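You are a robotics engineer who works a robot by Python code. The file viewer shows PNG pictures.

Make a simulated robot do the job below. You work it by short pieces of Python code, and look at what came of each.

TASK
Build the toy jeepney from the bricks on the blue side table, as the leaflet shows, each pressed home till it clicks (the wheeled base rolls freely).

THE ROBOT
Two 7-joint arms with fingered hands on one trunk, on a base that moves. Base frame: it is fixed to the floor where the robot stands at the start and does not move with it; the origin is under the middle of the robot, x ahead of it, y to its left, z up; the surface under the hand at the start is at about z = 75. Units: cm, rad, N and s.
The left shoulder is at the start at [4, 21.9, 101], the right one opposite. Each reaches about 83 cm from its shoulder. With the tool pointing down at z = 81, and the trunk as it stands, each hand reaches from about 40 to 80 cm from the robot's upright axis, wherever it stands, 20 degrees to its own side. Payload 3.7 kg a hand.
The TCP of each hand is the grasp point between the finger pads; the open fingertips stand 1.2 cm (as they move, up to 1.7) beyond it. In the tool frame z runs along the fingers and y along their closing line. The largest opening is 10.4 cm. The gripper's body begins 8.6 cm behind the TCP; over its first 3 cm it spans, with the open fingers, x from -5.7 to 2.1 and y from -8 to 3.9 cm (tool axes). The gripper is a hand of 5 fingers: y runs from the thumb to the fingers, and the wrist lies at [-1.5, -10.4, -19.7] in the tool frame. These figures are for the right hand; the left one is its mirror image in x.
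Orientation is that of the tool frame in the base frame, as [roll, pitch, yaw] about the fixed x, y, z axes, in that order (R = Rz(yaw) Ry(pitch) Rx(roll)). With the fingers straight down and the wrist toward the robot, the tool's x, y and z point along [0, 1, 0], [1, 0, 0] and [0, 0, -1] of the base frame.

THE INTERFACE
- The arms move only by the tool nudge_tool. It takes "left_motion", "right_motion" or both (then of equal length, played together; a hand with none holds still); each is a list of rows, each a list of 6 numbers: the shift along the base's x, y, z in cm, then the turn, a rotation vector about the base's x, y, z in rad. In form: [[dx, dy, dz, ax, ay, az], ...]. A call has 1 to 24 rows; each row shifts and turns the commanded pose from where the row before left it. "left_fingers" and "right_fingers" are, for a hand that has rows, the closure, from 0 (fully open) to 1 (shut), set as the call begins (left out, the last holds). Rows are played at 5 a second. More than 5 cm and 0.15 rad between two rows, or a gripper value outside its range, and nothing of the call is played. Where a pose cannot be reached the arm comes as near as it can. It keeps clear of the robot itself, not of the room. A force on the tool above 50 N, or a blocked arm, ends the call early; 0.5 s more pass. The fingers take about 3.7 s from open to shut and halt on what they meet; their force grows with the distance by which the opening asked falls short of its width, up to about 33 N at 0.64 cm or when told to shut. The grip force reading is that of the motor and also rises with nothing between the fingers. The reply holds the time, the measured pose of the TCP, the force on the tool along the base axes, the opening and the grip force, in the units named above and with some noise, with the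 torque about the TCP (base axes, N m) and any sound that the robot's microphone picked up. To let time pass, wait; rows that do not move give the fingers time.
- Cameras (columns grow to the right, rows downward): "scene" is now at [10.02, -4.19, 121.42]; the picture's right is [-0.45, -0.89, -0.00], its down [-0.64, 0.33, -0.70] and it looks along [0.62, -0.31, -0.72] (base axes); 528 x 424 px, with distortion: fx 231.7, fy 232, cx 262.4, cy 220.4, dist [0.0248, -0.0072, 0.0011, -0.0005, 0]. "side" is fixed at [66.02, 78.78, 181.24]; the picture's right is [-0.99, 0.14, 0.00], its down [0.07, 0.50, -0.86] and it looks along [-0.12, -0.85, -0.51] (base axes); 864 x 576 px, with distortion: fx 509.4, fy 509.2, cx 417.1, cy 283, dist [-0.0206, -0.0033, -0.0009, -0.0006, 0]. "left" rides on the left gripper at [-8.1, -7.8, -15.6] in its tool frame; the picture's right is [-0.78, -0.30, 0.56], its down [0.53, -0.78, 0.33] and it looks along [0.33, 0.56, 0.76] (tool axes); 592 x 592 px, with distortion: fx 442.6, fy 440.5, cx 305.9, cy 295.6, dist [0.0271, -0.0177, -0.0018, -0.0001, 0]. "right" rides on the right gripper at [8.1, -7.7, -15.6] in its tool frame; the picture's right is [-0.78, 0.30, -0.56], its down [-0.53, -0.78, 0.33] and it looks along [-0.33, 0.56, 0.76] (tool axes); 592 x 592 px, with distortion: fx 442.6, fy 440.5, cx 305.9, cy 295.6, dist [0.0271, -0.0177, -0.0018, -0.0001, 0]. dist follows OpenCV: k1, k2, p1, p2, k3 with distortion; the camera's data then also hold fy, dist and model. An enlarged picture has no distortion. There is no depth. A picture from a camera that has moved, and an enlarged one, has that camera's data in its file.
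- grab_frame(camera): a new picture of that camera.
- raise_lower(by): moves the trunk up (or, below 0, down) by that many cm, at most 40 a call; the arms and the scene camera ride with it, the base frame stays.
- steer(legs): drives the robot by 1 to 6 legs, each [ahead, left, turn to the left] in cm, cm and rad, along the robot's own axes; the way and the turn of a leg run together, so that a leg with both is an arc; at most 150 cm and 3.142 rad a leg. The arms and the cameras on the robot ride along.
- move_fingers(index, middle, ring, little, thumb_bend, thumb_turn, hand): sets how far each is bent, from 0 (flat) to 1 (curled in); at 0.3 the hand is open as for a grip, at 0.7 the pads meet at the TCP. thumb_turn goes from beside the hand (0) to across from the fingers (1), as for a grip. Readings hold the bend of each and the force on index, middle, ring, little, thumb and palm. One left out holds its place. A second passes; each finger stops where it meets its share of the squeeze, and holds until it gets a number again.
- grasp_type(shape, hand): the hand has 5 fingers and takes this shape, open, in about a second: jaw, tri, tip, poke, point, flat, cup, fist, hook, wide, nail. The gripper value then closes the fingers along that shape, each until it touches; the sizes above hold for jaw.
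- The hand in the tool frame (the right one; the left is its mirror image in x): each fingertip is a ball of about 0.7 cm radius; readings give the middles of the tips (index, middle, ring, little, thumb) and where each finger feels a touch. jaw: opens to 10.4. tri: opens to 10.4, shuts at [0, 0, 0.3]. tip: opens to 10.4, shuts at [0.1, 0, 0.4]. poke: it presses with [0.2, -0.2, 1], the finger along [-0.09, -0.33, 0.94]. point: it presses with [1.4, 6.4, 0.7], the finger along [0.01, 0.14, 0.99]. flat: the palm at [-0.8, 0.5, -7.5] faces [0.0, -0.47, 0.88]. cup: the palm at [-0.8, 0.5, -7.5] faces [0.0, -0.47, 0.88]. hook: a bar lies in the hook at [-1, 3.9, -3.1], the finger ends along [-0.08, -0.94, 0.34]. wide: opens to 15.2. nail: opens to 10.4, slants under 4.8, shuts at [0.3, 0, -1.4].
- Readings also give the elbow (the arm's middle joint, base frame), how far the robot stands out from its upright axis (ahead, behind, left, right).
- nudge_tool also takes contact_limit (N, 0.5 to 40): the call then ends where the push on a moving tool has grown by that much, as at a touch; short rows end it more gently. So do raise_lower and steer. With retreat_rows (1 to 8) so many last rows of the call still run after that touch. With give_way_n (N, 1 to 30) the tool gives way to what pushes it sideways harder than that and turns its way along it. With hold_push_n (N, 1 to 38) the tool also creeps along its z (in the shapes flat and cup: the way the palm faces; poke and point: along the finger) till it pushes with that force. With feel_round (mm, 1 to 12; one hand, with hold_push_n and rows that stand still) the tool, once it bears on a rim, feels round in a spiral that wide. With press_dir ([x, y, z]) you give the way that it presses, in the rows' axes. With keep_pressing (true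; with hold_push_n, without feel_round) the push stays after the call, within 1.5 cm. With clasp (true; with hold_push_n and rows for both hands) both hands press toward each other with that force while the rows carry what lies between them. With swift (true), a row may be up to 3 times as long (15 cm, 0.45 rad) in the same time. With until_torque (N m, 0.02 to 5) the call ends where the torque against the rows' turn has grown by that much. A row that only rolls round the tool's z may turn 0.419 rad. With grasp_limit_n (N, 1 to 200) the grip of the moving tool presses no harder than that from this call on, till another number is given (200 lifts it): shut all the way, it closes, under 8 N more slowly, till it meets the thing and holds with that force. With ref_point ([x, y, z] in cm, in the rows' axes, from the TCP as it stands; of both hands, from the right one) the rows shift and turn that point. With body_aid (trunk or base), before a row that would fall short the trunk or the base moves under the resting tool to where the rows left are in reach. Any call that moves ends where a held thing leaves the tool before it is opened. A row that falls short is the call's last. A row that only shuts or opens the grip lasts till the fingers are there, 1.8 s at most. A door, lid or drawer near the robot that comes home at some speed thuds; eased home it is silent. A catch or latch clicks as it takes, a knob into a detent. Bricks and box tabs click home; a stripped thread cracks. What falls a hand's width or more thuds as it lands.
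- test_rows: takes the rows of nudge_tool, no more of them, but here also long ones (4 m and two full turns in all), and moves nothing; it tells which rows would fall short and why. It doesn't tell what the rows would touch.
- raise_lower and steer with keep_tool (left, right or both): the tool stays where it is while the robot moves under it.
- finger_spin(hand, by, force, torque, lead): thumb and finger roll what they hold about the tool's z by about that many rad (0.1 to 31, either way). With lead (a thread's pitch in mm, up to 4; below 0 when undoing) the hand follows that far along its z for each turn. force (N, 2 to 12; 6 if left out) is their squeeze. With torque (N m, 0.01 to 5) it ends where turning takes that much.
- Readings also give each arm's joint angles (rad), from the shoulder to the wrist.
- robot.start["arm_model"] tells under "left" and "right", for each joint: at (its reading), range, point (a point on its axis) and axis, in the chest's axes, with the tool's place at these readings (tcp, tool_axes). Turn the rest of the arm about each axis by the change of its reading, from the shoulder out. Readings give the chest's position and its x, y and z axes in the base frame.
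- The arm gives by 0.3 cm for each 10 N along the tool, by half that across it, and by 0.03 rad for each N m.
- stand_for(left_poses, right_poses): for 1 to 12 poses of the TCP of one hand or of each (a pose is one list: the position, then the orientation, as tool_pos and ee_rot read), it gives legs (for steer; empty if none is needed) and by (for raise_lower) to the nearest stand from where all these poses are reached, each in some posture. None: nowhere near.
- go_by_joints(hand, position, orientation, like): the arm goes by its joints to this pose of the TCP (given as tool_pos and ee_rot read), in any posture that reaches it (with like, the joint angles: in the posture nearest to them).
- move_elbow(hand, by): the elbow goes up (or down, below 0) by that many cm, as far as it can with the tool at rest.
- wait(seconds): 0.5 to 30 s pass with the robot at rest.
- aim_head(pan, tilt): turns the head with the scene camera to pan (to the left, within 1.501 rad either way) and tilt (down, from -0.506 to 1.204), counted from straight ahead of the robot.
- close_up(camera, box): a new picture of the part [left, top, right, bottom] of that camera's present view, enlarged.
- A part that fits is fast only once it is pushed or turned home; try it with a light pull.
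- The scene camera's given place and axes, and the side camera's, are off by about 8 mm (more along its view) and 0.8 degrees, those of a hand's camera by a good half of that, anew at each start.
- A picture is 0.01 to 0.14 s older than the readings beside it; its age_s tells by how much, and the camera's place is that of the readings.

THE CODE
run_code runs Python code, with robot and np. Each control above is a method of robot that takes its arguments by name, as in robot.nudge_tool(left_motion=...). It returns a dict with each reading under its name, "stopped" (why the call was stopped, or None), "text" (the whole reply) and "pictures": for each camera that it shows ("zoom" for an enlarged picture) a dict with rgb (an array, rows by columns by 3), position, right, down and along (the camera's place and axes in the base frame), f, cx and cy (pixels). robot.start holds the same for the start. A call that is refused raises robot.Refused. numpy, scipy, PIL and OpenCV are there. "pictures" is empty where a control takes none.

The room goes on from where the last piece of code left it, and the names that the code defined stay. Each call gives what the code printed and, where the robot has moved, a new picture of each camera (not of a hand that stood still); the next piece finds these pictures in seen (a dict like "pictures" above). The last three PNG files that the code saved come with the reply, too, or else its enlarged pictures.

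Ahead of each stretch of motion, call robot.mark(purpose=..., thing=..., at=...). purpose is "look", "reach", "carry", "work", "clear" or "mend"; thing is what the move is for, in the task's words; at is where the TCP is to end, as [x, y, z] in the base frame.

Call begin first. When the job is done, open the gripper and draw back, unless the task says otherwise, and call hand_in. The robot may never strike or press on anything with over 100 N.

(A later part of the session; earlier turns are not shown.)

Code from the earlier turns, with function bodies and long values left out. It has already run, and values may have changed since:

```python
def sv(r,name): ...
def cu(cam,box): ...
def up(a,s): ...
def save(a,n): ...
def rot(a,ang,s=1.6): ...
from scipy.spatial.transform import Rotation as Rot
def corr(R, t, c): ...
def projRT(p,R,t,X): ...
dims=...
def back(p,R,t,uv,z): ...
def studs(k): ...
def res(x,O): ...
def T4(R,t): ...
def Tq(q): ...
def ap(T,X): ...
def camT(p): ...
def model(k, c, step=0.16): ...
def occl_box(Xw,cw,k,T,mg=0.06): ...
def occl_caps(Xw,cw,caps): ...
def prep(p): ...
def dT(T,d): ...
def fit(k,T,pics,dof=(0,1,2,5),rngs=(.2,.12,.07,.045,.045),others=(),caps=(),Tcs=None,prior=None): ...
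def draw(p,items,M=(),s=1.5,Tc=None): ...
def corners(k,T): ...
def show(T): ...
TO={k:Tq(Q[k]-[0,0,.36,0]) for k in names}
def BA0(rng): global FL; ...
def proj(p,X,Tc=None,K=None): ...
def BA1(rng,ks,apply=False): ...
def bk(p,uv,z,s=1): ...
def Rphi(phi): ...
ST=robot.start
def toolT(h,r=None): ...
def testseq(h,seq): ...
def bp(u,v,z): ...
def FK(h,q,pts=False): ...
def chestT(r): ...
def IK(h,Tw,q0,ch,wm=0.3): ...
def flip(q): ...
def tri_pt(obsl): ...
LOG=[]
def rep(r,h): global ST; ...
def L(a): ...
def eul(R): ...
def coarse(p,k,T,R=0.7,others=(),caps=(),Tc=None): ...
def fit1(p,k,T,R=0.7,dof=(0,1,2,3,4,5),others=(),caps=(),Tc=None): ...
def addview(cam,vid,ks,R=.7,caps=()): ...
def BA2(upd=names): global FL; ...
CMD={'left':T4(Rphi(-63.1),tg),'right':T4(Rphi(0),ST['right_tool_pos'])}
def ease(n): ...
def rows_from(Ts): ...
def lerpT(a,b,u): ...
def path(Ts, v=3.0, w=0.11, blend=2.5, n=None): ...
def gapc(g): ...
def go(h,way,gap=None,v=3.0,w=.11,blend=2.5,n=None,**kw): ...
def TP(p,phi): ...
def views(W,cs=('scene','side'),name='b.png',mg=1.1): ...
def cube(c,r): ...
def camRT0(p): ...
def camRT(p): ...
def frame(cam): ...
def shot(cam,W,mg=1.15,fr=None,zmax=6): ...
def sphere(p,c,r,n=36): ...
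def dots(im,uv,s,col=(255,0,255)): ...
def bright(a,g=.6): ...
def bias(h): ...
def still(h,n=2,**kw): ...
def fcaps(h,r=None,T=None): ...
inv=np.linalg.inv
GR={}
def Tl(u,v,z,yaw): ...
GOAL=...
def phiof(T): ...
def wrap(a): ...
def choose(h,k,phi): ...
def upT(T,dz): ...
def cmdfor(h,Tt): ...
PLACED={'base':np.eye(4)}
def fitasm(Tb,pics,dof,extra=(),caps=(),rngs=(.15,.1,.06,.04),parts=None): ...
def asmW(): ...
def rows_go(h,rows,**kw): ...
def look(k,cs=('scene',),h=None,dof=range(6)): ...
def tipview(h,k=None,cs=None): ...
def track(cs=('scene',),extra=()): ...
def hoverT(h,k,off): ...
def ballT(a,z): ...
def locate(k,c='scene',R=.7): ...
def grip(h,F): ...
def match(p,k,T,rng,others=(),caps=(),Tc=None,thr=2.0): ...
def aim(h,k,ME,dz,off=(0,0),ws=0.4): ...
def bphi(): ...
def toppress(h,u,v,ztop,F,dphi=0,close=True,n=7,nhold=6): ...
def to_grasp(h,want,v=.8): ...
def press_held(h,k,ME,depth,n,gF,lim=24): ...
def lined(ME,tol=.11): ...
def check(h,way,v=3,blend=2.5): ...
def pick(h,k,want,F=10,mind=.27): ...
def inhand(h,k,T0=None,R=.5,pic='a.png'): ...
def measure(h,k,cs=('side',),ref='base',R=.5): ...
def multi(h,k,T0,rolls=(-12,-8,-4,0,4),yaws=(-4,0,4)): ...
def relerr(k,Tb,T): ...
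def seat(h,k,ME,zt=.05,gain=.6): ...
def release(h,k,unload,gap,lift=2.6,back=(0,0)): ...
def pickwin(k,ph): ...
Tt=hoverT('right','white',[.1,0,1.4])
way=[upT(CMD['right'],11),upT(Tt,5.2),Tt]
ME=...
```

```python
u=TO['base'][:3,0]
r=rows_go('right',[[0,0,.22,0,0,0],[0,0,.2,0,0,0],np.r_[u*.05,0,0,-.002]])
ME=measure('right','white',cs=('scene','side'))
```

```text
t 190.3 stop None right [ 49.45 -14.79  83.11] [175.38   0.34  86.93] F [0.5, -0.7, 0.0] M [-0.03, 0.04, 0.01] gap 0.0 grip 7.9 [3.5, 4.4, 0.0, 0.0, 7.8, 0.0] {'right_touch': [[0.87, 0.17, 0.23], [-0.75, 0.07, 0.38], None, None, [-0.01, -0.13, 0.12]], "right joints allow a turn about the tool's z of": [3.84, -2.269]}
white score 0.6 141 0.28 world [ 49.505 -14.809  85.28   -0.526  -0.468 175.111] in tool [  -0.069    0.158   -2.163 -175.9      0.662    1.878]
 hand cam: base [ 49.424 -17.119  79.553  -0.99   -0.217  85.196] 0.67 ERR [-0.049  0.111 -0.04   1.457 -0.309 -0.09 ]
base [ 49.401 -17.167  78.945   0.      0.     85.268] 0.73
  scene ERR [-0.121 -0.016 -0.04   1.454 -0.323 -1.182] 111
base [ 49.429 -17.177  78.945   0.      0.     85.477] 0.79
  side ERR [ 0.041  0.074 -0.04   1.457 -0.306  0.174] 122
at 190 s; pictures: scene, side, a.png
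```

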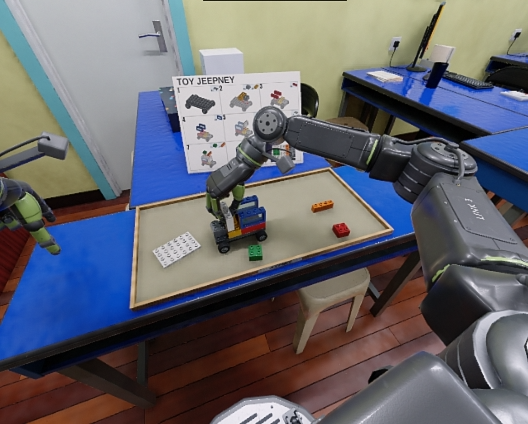

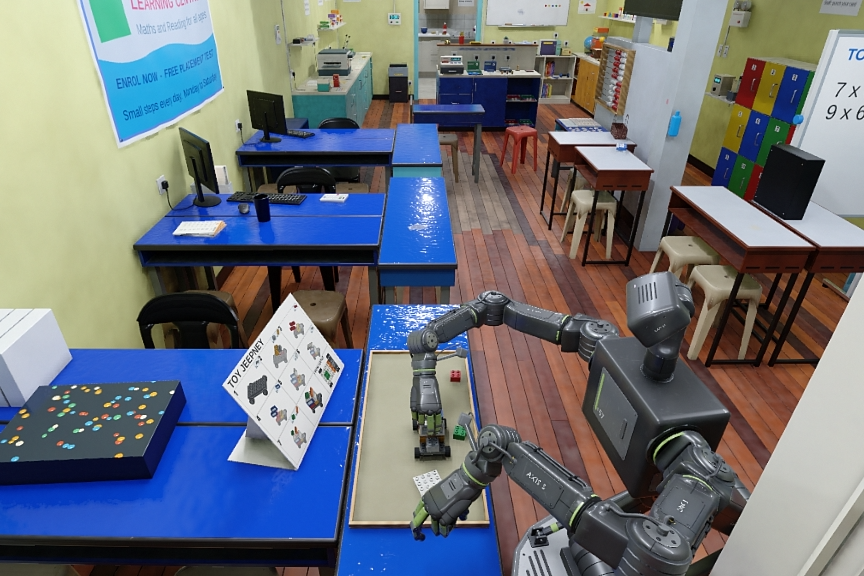

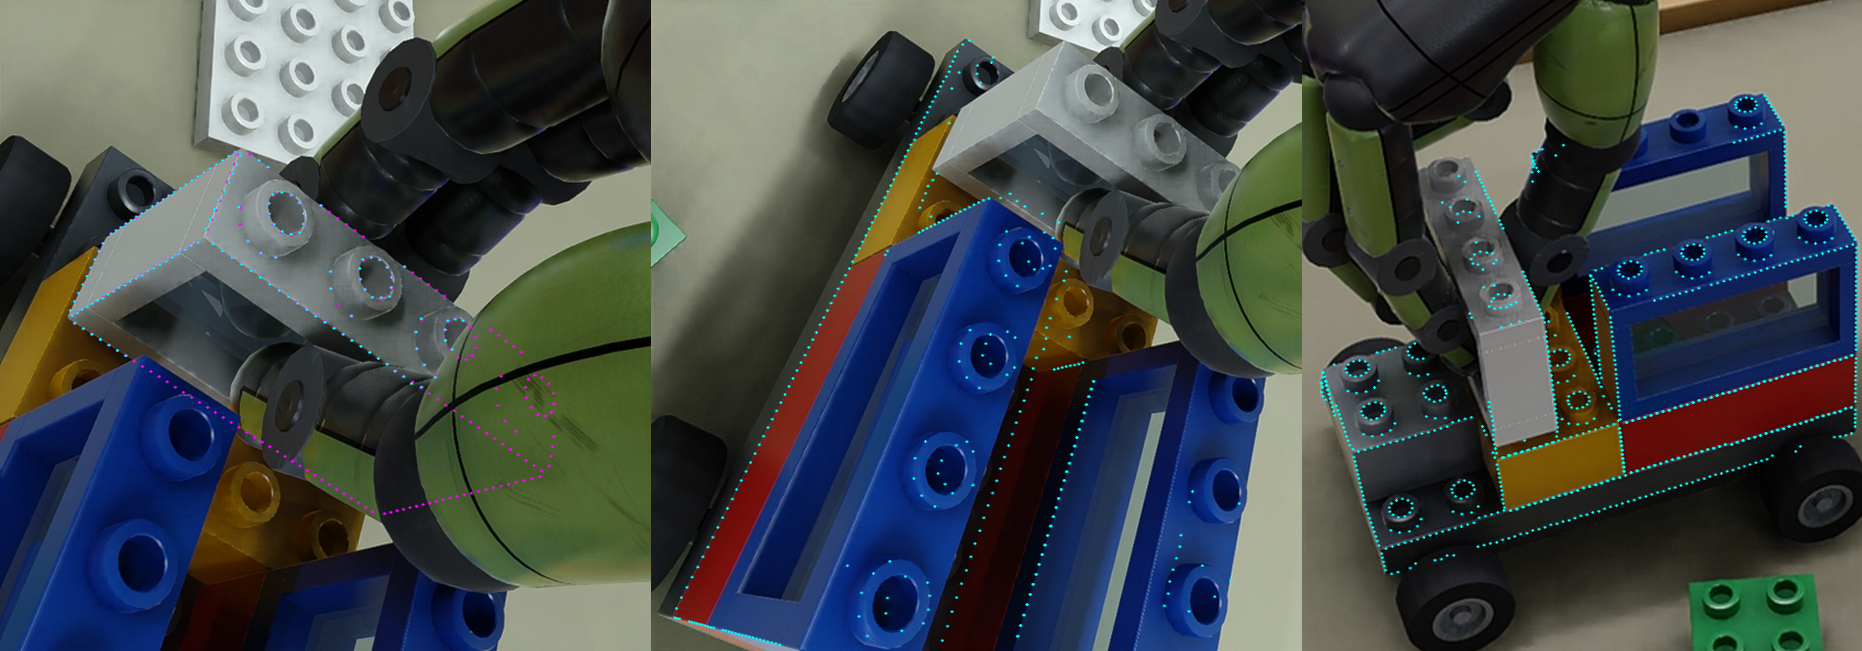

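```python
def inl(M): return sum(int((np.abs(m['off'])<.6).sum()) for m in M)
def measure(h,k,cs=('side',),R=.5):
    caps=fcaps(h); T,p,m=inhand(h,k,R=.3,pic=None); im1=draw(p,[(k,T)],[m],1.1)
    pb=shot(h,asmW(),1.05); best=None
    for ref in [x for x in('base','yellow','blue1','white','plate') if x in PLACED]:
        with np.errstate(all='ignore'):
            import warnings; warnings.simplefilter('ignore')
            Tr,s=coarse(pb,ref,TO['base']@PLACED[ref],R,[(k,T)]+[(k2,TO['base']@T2) for k2,T2 in PLACED.items() if k2!=ref],caps)
        if not np.isfinite(s): continue
        Tb,M=fitasm(Tr@inv(PLACED[ref]),[pb],range(6),[(k,T)],caps)
        if best is None or inl(M)>best[0]: best=(inl(M),Tb,M)
    n_,Tb,M=best; e=relerr(k,Tb,T)
    print(' hand cam: base',show(Tb),n_,sum(len(m['off']) for m in M),'ERR',e)
    ims=[im1,draw(pb,[],M,1.1)]; out={'hand':(Tb,T,e)}
    for c in cs:
        (q,),M=track((c,),[(k,T)]); Tb2=TO['base']
        T2,M2=fit(k,Tb2@inv(Tb)@T,[q],(0,1,5),(.15,.1,.06,.05),[(k2,Tb2@Tx) for k2,Tx in PLACED.items()],caps); e2=relerr(k,Tb2,T2)
        print(' ',c,'ERR',e2,len(M2[0]['off'])); out[c]=(Tb2,T2,e2); s_=1.5 if c=='side' else 1.6; im=draw(q,[],M+M2,s_); y0=(im.shape[0]-651)//2;x0=(im.shape[1]-560)//2; ims.append(im[y0:y0+651,x0:x0+560])
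    save(np.hstack(ims[:3]),'a.png')
    return out
ME=measure('right','white',cs=('scene','side'))
```

```text
white score 0.64 141 0.23 world [ 49.505 -14.804  85.273  -0.509  -0.429 175.135] in tool [  -0.069    0.163   -2.157 -175.883    0.626    1.851]
 hand cam: base [ 49.298 -17.127  79.053   0.44   -0.098  85.12 ] 329 492 ERR [-0.029  0.038  0.457 -0.011 -0.411  0.014]
base [ 49.398 -17.17   78.945   0.      0.     85.257] 0.72
  scene ERR [-0.035  0.005  0.457 -0.011 -0.411 -0.007] 158
base [ 49.43  -17.177  78.945   0.      0.     85.485] 0.79
  side ERR [-0.03   0.033  0.457 -0.011 -0.411 -0.221] 171
at 190 s; pictures: a.png
```

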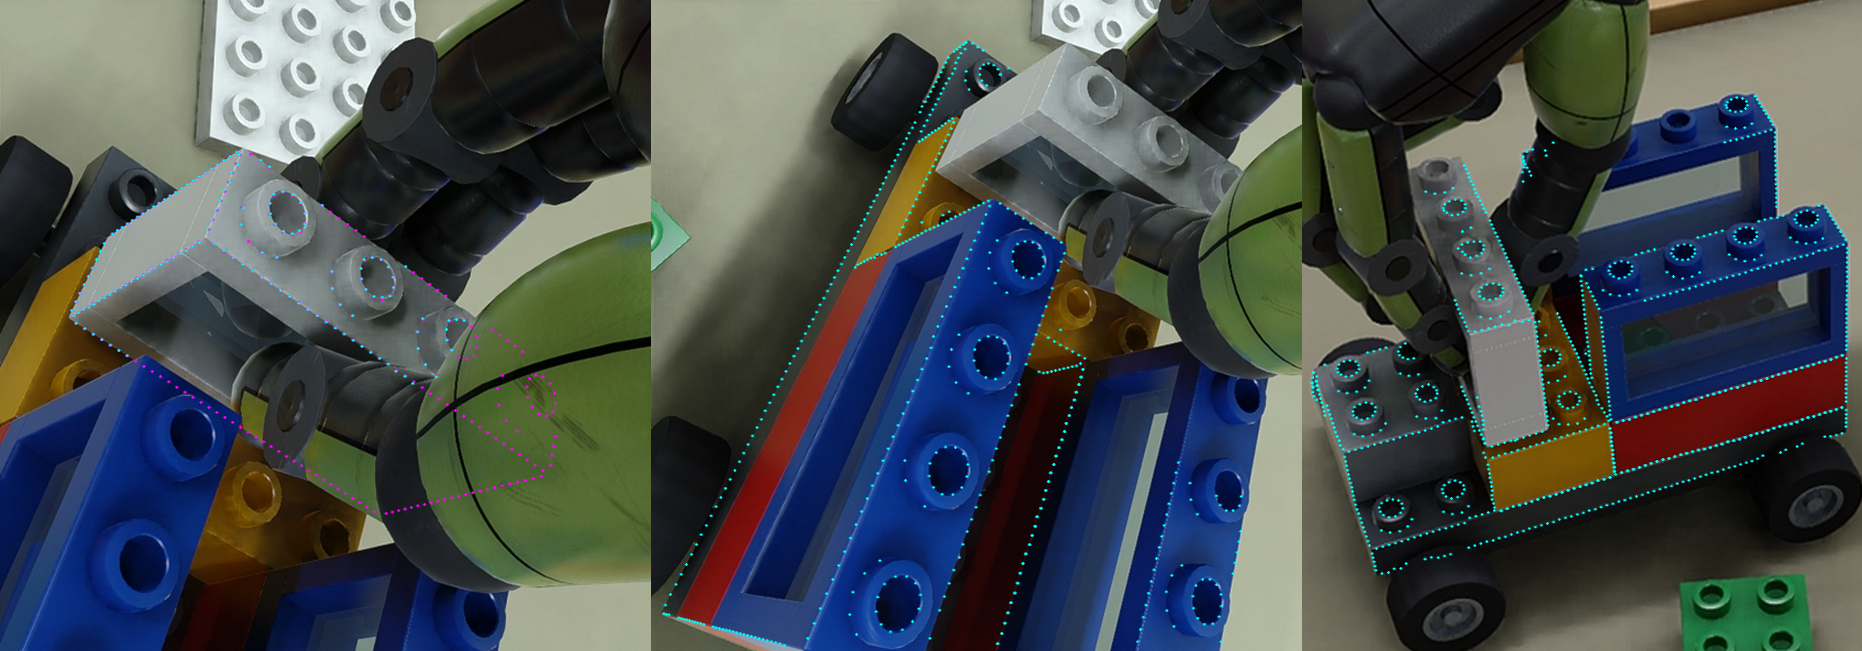

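```python
v_=TO['base'][:3,1]
r=rows_go('right',[np.r_[u*.05-v_*.015,v_*np.radians(.7)],[0,0,-.16,0,0,0],[0,0,-.18,0,0,0]])
ME=measure('right','white',cs=('scene','side'))
```

```text
t 191.1 stop None right [ 49.57 -14.64  82.87] [175.9    0.23  86.93] F [-1.1, -0.4, 3.1] M [-0.02, 0.02, 0.01] gap 0.0 grip 7.8 [3.3, 4.7, 0.0, 0.0, 8.5, 0.0] {'right_touch': [[0.83, 0.24, 0.23], [-0.88, 0.23, 0.26], None, None, [-0.04, -0.2, 0.13]], "right joints allow a turn about the tool's z of": [3.84, -2.269]}
white score 0.66 142 0.28 world [ 49.614 -14.644  85.057  -0.377  -0.219 175.391] in tool [  -0.053    0.155   -2.181 -176.27     0.337    1.567]
 hand cam: base [ 49.381 -17.043  78.95    0.356  -0.013  85.135] 337 486 ERR [ 0.036 -0.     0.346 -0.135 -0.362  0.256]
base [ 49.393 -17.077  78.945   0.      0.     85.246] 0.74
  scene ERR [ 0.02  -0.028  0.346 -0.135 -0.362  0.207] 163
base [ 49.444 -17.078  78.945   0.      0.     85.544] 0.84
  side ERR [ 0.021  0.006  0.346 -0.136 -0.362 -0.001] 166
at 191 s; pictures: scene, side, a.png
```

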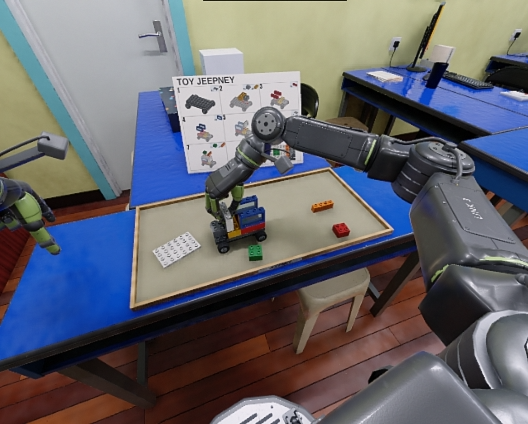

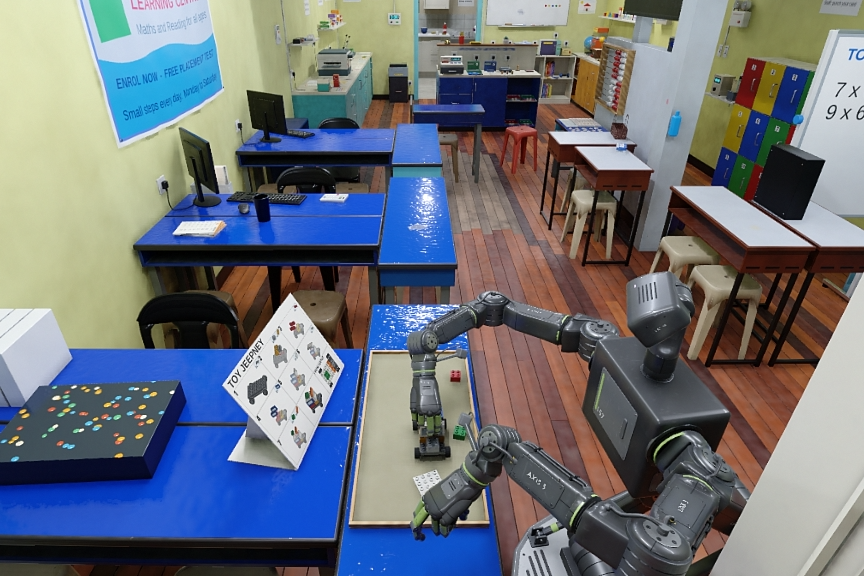

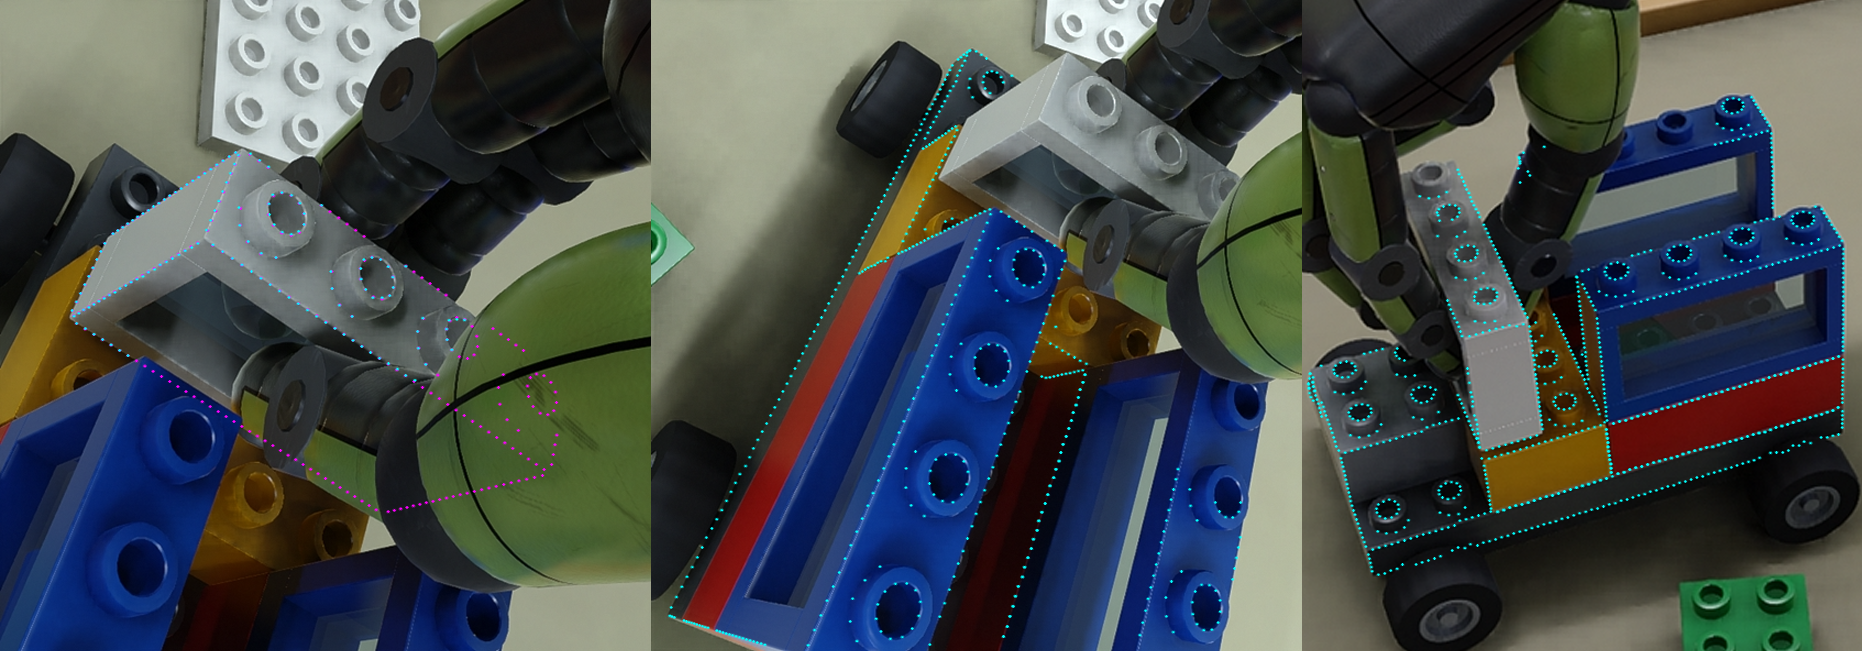

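```python
r=rows_go('right',[np.r_[0,0,-.2,v_*np.radians(.25)]]*4)
ME=measure('right','white',cs=('scene','side'))
```

```text
t 192.2 stop None right [ 49.57 -14.71  82.55] [176.59   0.34  86.93] F [-0.4, -0.2, 11.7] M [0.02, -0.01, 0.04] gap 0.0 grip 8.3 [5.2, 6.9, 0.1, 0.0, 12.8, 0.0] {'right_touch': [[0.87, 0.38, 0.57], [-0.97, 0.25, 0.55], None, None, [-0.24, -0.23, 0.54]], "right joints allow a turn about the tool's z of": [3.84, -2.269], 'heard': 'click'}
white score 0.64 144 0.28 world [ 49.61  -14.678  84.757   0.245  -0.09  175.592] in tool [  -0.051    0.165   -2.201 -176.333    0.353    1.36 ]
 hand cam: base [ 49.389 -17.115  78.985   0.398  -0.036  85.242] 320 459 ERR [ 0.031  0.002  0.01  -0.309  0.283  0.35 ]
base [ 49.407 -17.022  78.945   0.      0.     85.26 ] 0.74
  scene ERR [ 0.017 -0.021  0.01  -0.308  0.284  0.169] 152
base [ 49.455 -17.029  78.945   0.      0.     85.626] 0.83
  side ERR [ 0.022  0.012  0.01  -0.307  0.285 -0.2  ] 136
at 192 s; pictures: scene, right, side, a.png
```

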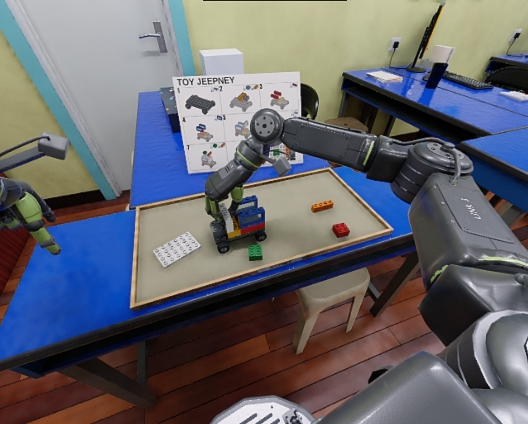

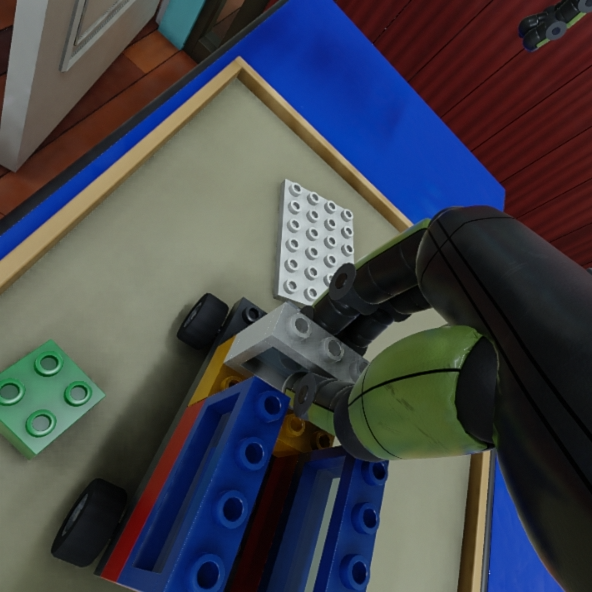

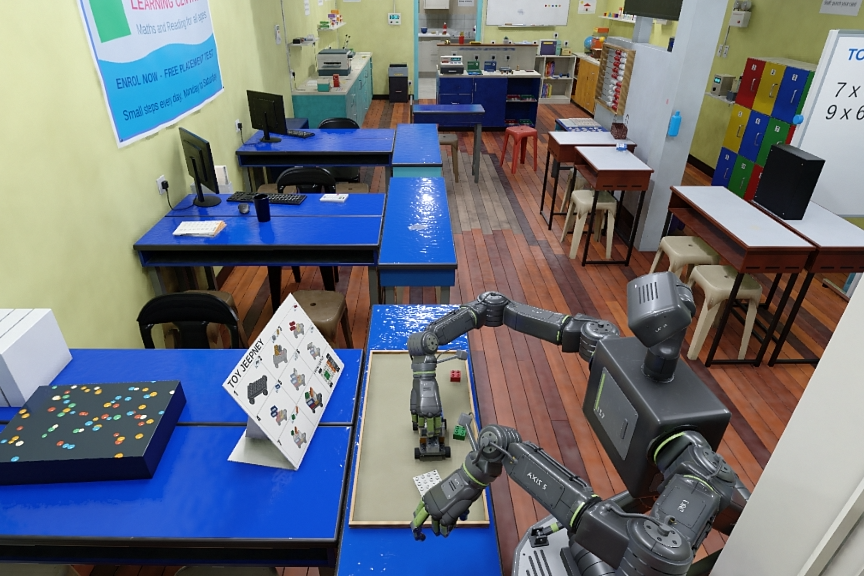

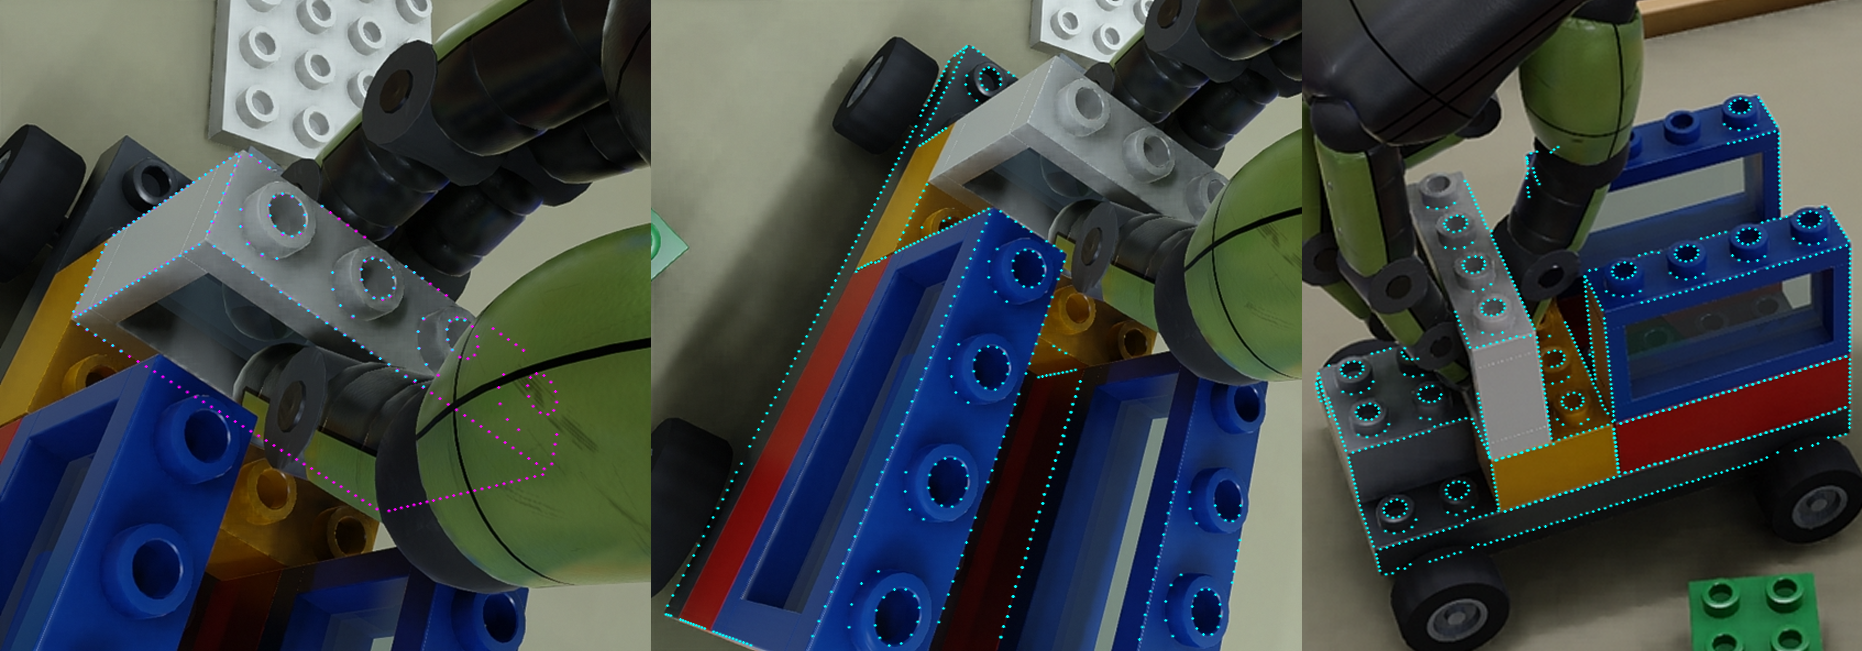

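```python
r=release('right','white',.85,2.9)
T,p,m=inhand('right','white',pic=None); tips=ap(inv(T),ap(toolT('right'),np.array(r['right_fingertips'])[[0,1,4]])); print(tips)
off=(tips[:2,1].mean()*1+tips[2,1])/2-np.sign(tips[2,1])*.07; d=-T[:3,1]*off; print(d)
r=rows_go('right',[np.r_[d[:2],.4,0,0,0],[0,0,.9,0,0,0],[0,0,1.4,0,0,0],[0,0,1.7,0,0,0]])
robot.mark(purpose='clear',thing='white windscreen brick',at=[47.5,-49,86])
r=go('right',[upT(CMD['right'],2),TP([47.5,-49,86.5],-6.5)],v=3.2,blend=2)
look('white',('scene','side'),dof=(2,3,4))
Tg=TO['plate']; ph=show(Tg)[5]-90
robot.mark(purpose='reach',thing='white roof plate',at=L(Tg[:3,3]+[0,0,.5]))
Th=TP(Tg[:3,3]+[0,0,2.4],ph)
r=go('left',[upT(Th,5),Th],gap=7.5,v=2.8,blend=3); print(r['left_fingertips'])
T,p,m=inhand('left','plate',Tg)
```

```text
t 193.4 stop None right [ 49.57 -14.62  82.75] [177.1    0.06  86.87] F [-0.2, 0.0, -1.4] M [0.01, -0.01, -0.01] gap 0.03 grip 8.3 [3.3, 3.9, 0.0, 0.0, 7.3, 0.1] {'right_touch': [[0.81, 0.19, 0.21], [-0.87, 0.09, 0.42], None, None, [0.01, -0.21, -0.11]], "right joints allow a turn about the tool's z of": [3.84, -2.269]}
t 195.0 stop None right [ 49.5  -14.63  82.84] [177.1    0.11  86.87] F [-0.1, -0.5, -0.2] M [-0.05, 0.01, -0.03] gap 2.94 grip 0.0 [0.1, 0.0, 0.0, 0.0, 0.1, 0.0] {'left_mean force': [-0.17, 0.12, 0.08], 'right_mean force': [-0.1, -0.14, -0.44], "right joints allow a turn about the tool's z of": [3.84, -2.269]}
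[[0.88, 2.11, 0.37], [-0.82, 2.16, 0.43], [-2.4, -0.73, -5.71], [-3.7, -0.82, -6.33], [-0.02, -2.2, 0.26]]
white score 0.61 147 0.23 world [ 49.526 -14.689  84.881   0.547  -0.067 173.198] in tool [  -0.033    0.045   -2.041 -176.553   -0.005    3.679]
[[ 1.044 -2.143 -2.286]
 [-0.65  -2.305 -2.337]
 [-0.131  2.099 -2.432]]
[-0.016 -0.132  0.001]
t 196.3 stop None right [ 49.65 -14.89  87.07] [177.1    0.11  86.87] F [-0.4, 0.1, 0.5] M [-0.02, 0.03, 0.04] gap 2.94 grip 0.0 [0.1, 0.0, 0.1, 0.0, 0.0, 0.1] {"right joints allow a turn about the tool's z of": [4.014, -2.094]}
t 200.4 stop None right [ 47.57 -48.98  86.47] [-179.91   -0.17   -6.46] F [0.3, 0.7, 0.9] M [0.01, -0.03, -0.03] gap 2.94 grip 0.0 [0.0, 0.0, 0.0, 0.1, 0.1, 0.0] {"right joints allow a turn about the tool's z of": [2.793, -1.92]}
  scene base [ 49.3   -17.083  78.945   0.      0.     83.122] ERR [-0.002  0.004 -0.001  0.059  0.029  0.   ] 212
  side base [ 49.319 -17.09   78.945   0.      0.     83.136] ERR [-0.025  0.014 -0.044  0.213  0.374  0.001] 212
t 203.0 stop None left [51.71 -1.92 78.91] [-179.85   -0.29   13.71] F [-0.3, 1.4, -0.4] M [-0.02, 0.03, 0.01] gap 7.58 grip 0.1 [0.0, 0.1, 0.1, 0.0, 0.0, 0.1] {"left joints allow a turn about the tool's z of": [2.793, -1.571]}
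[[-0.71, 4.5, 0.45], [0.81, 4.55, 0.37], [2.43, -0.69, -5.53], [3.68, -0.78, -6.22], [0.0, -4.53, 0.26]]
plate score 0.86 475 0.14 world [ 51.753  -1.73   76.517  -0.101  -0.13  103.774] in tool [  0.163   0.093   2.394 179.751  -0.156  -0.068]
at 203 s; pictures: scene, right, left, side, b.png, a.png
```

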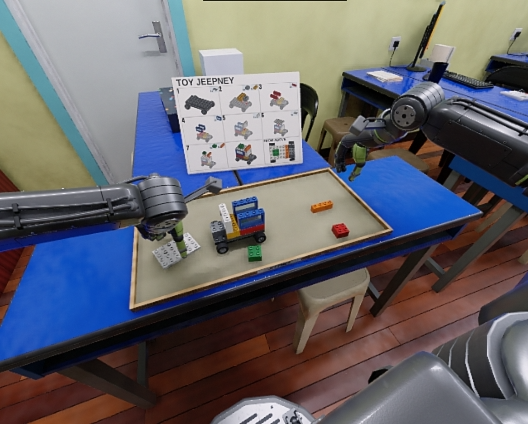

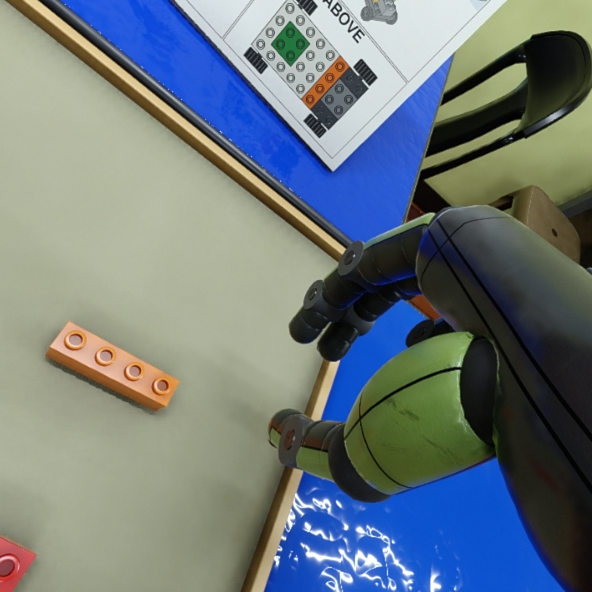

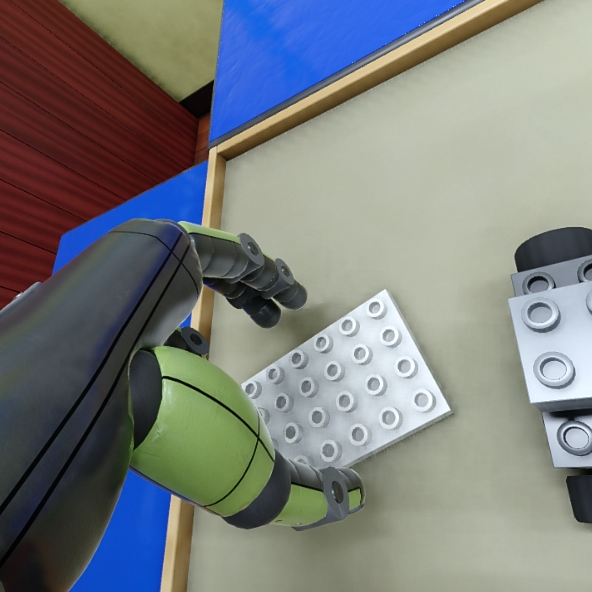

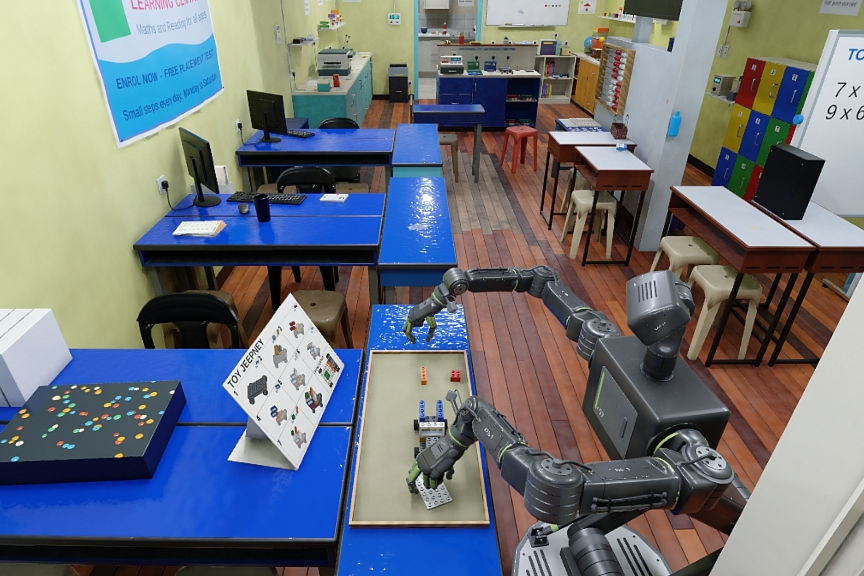

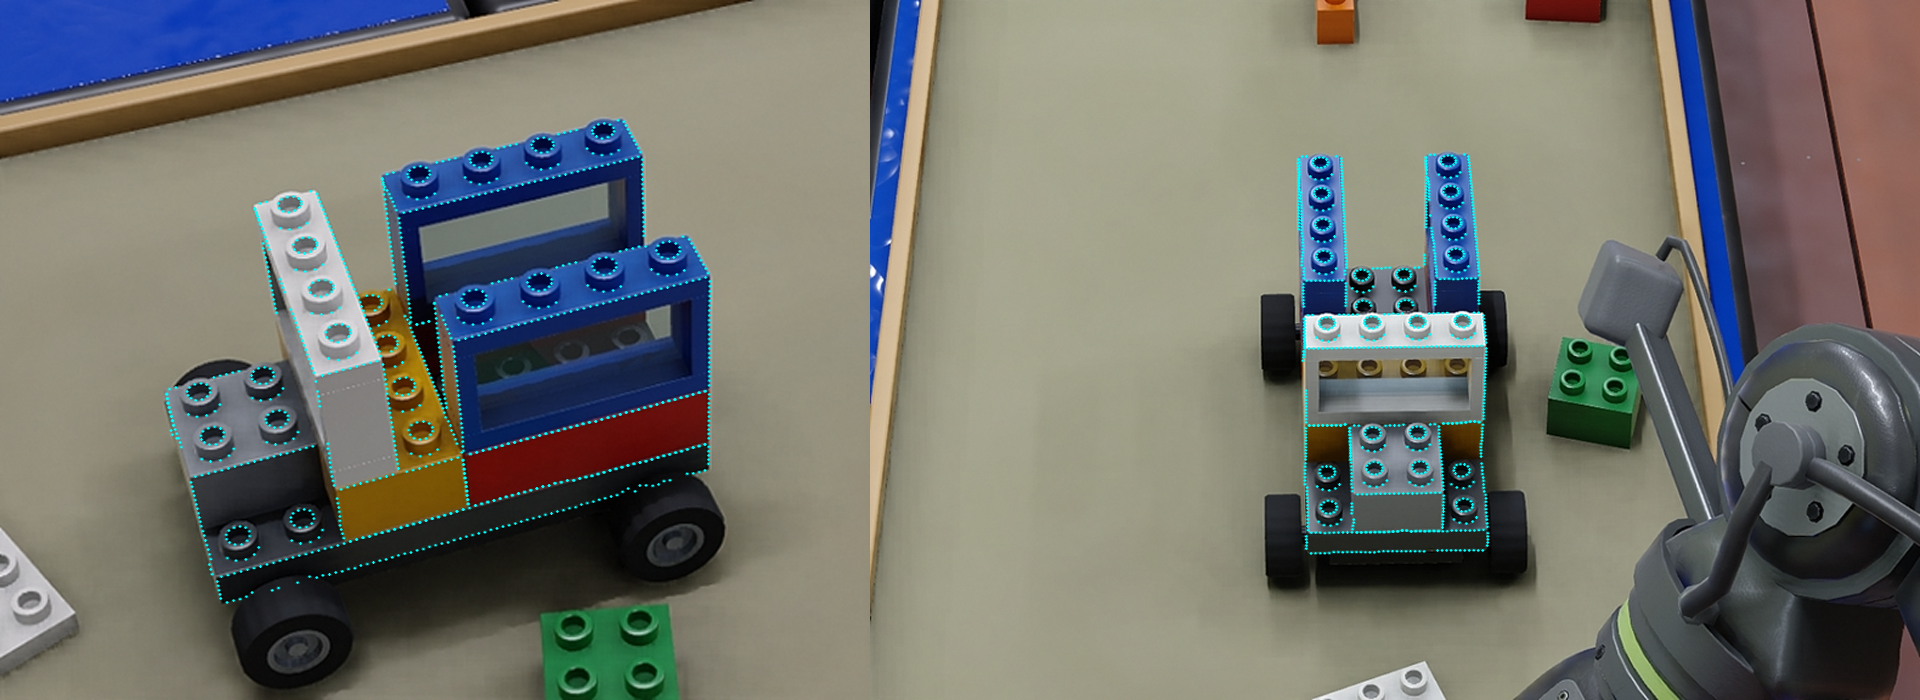

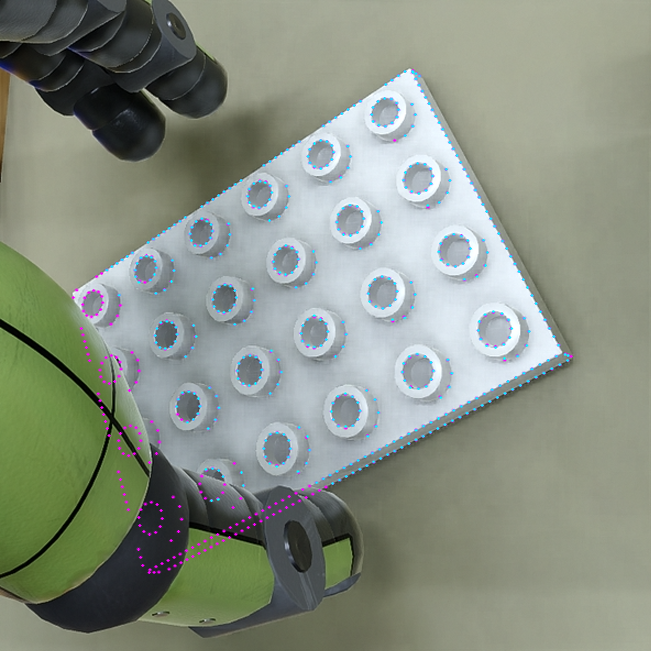

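```python
import inspect
h='left';k='plate'
T,p,m=inhand(h,k,TO[k])
print(ST['left_fingertips']); print(show(toolT(h)), show(CMD[h]))
tips=np.array(ST['left_fingertips']); print((inv(toolT(h))@np.c_[tips,np.ones(5)].T).T.round(2))
print(GOAL, dims)
views(cube(TO[k][:3,3]+[0,0,2],7),('scene','side'))
```

```text
plate score 0.85 475 0.14 world [ 51.753  -1.73   76.517  -0.1    -0.13  103.773] in tool [  0.162   0.093   2.394 179.751  -0.156  -0.067]
[[-0.71, 4.5, 0.45], [0.81, 4.55, 0.37], [2.43, -0.69, -5.53], [3.68, -0.78, -6.22], [0.0, -4.53, 0.26]]
[  51.71    -1.92    78.91  -179.851   -0.286  103.705] [  51.582   -1.837   78.79  -180.       0.     104.074]
[[ 18.26 -49.2   78.68   1.  ]
 [ 17.95 -47.71  78.75   1.  ]
 [ 12.45 -47.37  84.63   1.  ]
 [ 12.06 -46.17  85.31   1.  ]
 [  9.32 -50.65  78.83   1.  ]]
{'yellow': (1.6, 0, 1.92, 90), 'grey': (4.8, 0, 1.92, 0), 'red1': (-3.2, -2.4, 1.92, 0), 'red2': (-3.2, 2.4, 1.92, 0), 'blue1': (-3.2, 2.4, 5.76, 0), 'blue2': (-3.2, -2.4, 5.76, 0), 'white': (2.4, 0, 5.76, 90), 'plate': (-1.6, 0, 6.3999999999999995, 0), 'green': (-3.2, 0, 8.32, 0), 'orange': (2.4, 0, 8.32, 90)} {'base': (8, 4), 'yellow': (4, 2), 'plate': (6, 4), 'grey': (2, 2), 'green': (2, 2), 'spare': (2, 2), 'red1': (4, 1), 'red2': (4, 1), 'orange': (4, 1), 'blue1': (4, 1), 'blue2': (4, 1), 'white': (4, 1)}
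at 203 s; pictures: a.png, b.png
```

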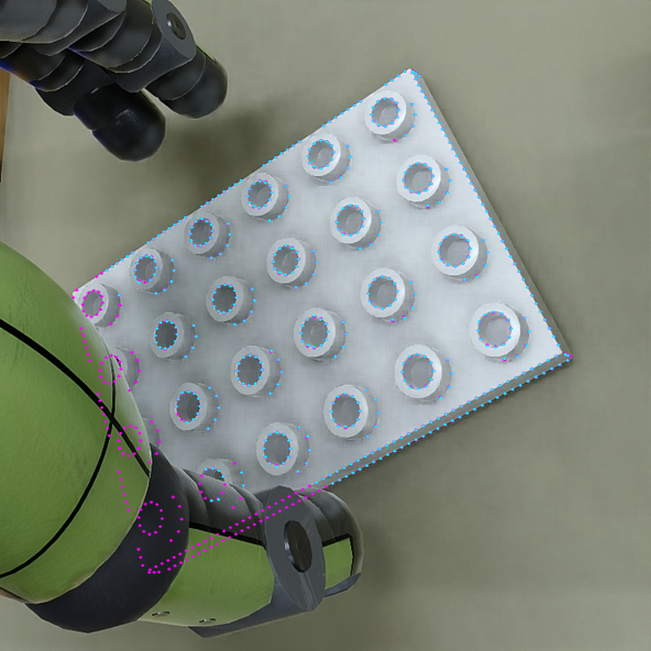

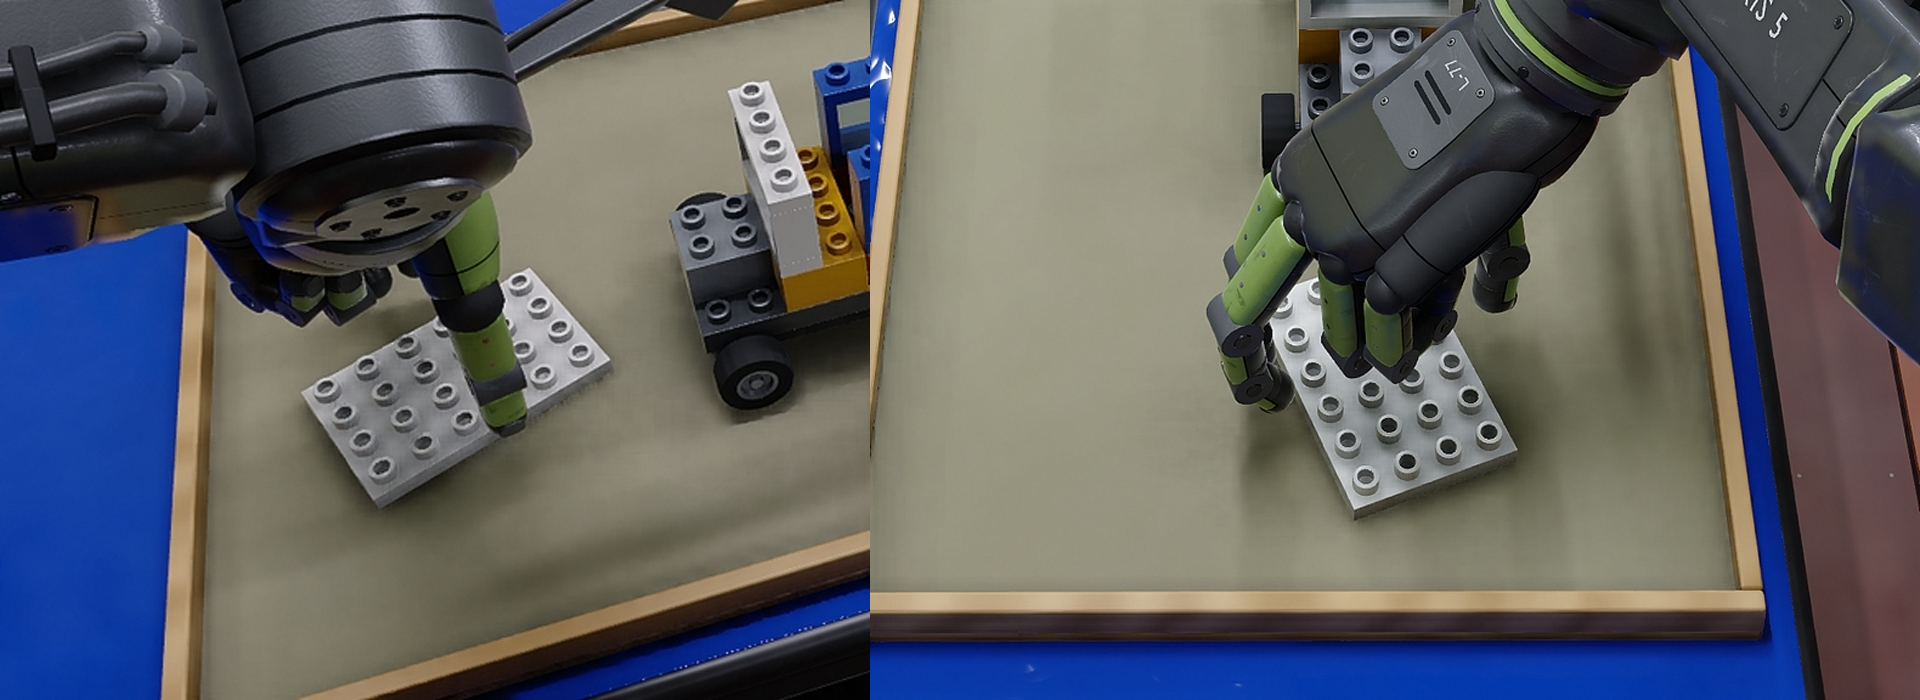

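```python
seenk=set()
for r in LOG:
    for hh in('left','right'):
        if hh+'_fingertips' in r:
            t=np.array(r[hh+'_fingertips']); key=(hh,round(r[hh+'_finger_gap']*3),round(r[hh+'_grip_force']/3))
            if key not in seenk:
                seenk.add(key); print(r['clock'],hh,r[hh+'_finger_gap'],r[hh+'_grip_force'],t[0],t[1],t[4])
```

```text
0.9 left 10.22 0.1 [-0.87  5.86  0.28] [0.89 5.87 0.38] [-0.05 -5.94  0.17]
0.9 right 10.37 0.0 [0.6  5.77 0.32] [-1.1   5.89  0.4 ] [ 0.03 -5.93  0.18]
9.4 left 3.85 0.0 [-0.88  2.7   0.38] [0.88 2.64 0.39] [ 0.03 -2.8   0.29]
12.4 left 2.65 20.4 [-0.89  2.01  0.44] [0.8  2.14 0.42] [-0.08 -2.02  0.28]
15.9 left 2.48 20.0 [-0.89  2.01  0.44] [0.77 2.   0.39] [-0.12 -2.07  0.29]
23.4 left 4.17 0.1 [-0.94  2.73  0.39] [0.95 2.75 0.29] [ 0.11 -2.89  0.29]
26.1 left 0.56 0.0 [-0.85  0.55  0.56] [0.88 0.97 0.42] [-0.03 -1.3   0.31]
28.9 left 0.0 11.9 [-0.66 -0.08  0.28] [0.9  0.1  0.22] [ 0.06 -0.59  0.32]
31.0 left 0.0 3.1 [-0.84 -0.08  0.27] [0.88 0.19 0.22] [ 0.08 -0.54  0.27]
38.3 left 7.83 0.1 [-0.79  4.58  0.4 ] [0.92 4.64 0.35] [ 0.03 -4.69  0.36]
52.8 right 4.49 0.1 [0.78 2.93 0.38] [-0.83  3.02  0.34] [-0.04 -3.09  0.28]
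54.5 right 2.65 16.0 [0.83 1.86 0.36] [-0.86  1.89  0.42] [ 0.   -2.2   0.29]
59.2 right 2.44 11.7 [0.81 1.64 0.36] [-0.83  1.56  0.2 ] [ 0.16 -1.96  0.24]
60.6 right 0.0 12.9 [0.88 0.39 0.42] [-0.94  0.44  0.36] [ 0.06 -0.54  0.26]
61.2 right 0.0 3.1 [0.83 0.29 0.46] [-0.88  0.25  0.39] [-0.03 -0.51  0.21]
68.2 right 4.61 0.1 [0.88 2.87 0.42] [-0.9   3.03  0.49] [ 0.   -3.09  0.24]
71.3 right 2.67 10.4 [0.77 1.74 0.37] [-0.96  1.93  0.31] [ 0.02 -2.28  0.35]
77.5 right 2.53 10.7 [0.85 1.64 0.35] [-0.91  1.82  0.32] [-0.05 -2.43  0.28]
81.5 right 4.1 0.0 [0.91 2.84 0.37] [-0.79  2.72  0.39] [ 0.   -2.9   0.31]
84.4 right 0.02 8.3 [0.87 0.41 0.41] [-0.81  0.38  0.44] [-0.03 -0.67  0.46]
92.1 right 2.74 0.2 [0.87 2.11 0.34] [-0.77  2.01  0.45] [-0.05 -2.05  0.3 ]
95.2 right 0.99 10.2 [0.92 1.26 0.37] [-0.83  1.22  0.45] [-0.01 -1.41  0.29]
102.2 right 0.99 12.8 [0.88 1.08 0.25] [-0.94  1.09  0.42] [-0.01 -1.41  0.29]
103.6 right 1.11 16.0 [0.82 1.09 0.41] [-0.91  1.02  0.45] [-0.07 -1.46  0.35]
121.6 right 1.28 13.7 [0.92 1.05 0.24] [-0.94  1.    0.28] [ 0.01 -1.43  0.28]
130.6 right 2.46 0.0 [0.86 1.84 0.41] [-0.92  1.79  0.38] [-0.1  -2.03  0.28]
141.8 right 0.74 10.9 [0.81 0.75 0.46] [-0.88  1.02  0.29] [ 0.03 -1.14  0.24]
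149.8 right 0.03 7.5 [0.88 0.39 0.41] [-0.9   0.61  0.26] [-0.06 -0.73  0.31]
155.6 right 2.92 0.1 [0.93 2.18 0.41] [-0.8   2.18  0.34] [ 0.02 -2.19  0.37]
163.9 right 0.25 7.7 [0.86 0.54 0.3 ] [-0.92  0.32  0.33] [-0.01 -0.88  0.19]
167.8 right 0.27 7.4 [0.86 0.52 0.36] [-0.78  0.23  0.32] [-0.01 -0.88  0.19]
at 203 s; pictures: none, as the robot has not moved
```

```python
h='left';k='plate'
T=toolT(h)@GR[h]; ph=show(T)[5]-90
ax=-np.radians(.7)*np.array([-np.sin(np.radians(ph)),np.cos(np.radians(ph)),0])
Tt=TP(T[:3,3]+[0,0,.6],ph); Tt[:3,:3]=Rot.from_rotvec(ax).as_matrix()@Tt[:3,:3]
Tc=cmdfor(h,Tt); print(show(Tc))
r=go(h,[upT(Tc,.7),Tc],v=.7,blend=.3,gap=7.1,contact_limit=4)
r=rows_go(h,[[0]*6]*3,hold_push_n=3)
print(r['left_fingertips'])
T,p,m=inhand(h,k,TO[k])
views(cube(TO[k][:3,3]+[0,0,1],5),('scene','side'))
```

```text
[ 51.625  -1.647  76.997 179.153   0.292 104.137]
t 204.2 stop None left [51.61 -1.63 77.02] [179.62   0.23  14.11] F [-0.4, -0.2, 1.3] M [0.02, -0.01, 0.02] gap 7.23 grip 0.1 [0.0, 0.0, 0.0, 0.1, 0.1, 0.0] {"left joints allow a turn about the tool's z of": [2.967, -1.745]}
t 205.0 stop None left [51.67 -1.73 76.9 ] [179.51   0.23  14.11] F [-0.2, 0.1, 3.4] M [-0.01, 0.06, 0.02] gap 7.23 grip 0.0 [0.0, 1.6, 0.0, 0.1, 2.7, 0.1] {'left_mean force': [-0.04, -0.02, 1.16], 'left_touch': [None, [1.27, 4.32, 1.18], None, None, [-0.36, -4.94, 1.1]], 'right_mean force': [-0.03, 0.15, 0.12], "left joints allow a turn about the tool's z of": [2.967, -1.745]}
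[[-0.87, 4.33, 0.44], [1.0, 4.27, 0.38], [2.43, -0.69, -5.53], [3.68, -0.8, -6.04], [0.05, -4.4, 0.3]]
plate score 0.81 434 0.15 world [ 51.714  -1.778  76.453  -0.165  -0.073 104.114] in tool [  -0.056    0.028    0.448 -179.673    0.302   -0.005]
at 205 s; pictures: scene, left, side, a.png, b.png
```

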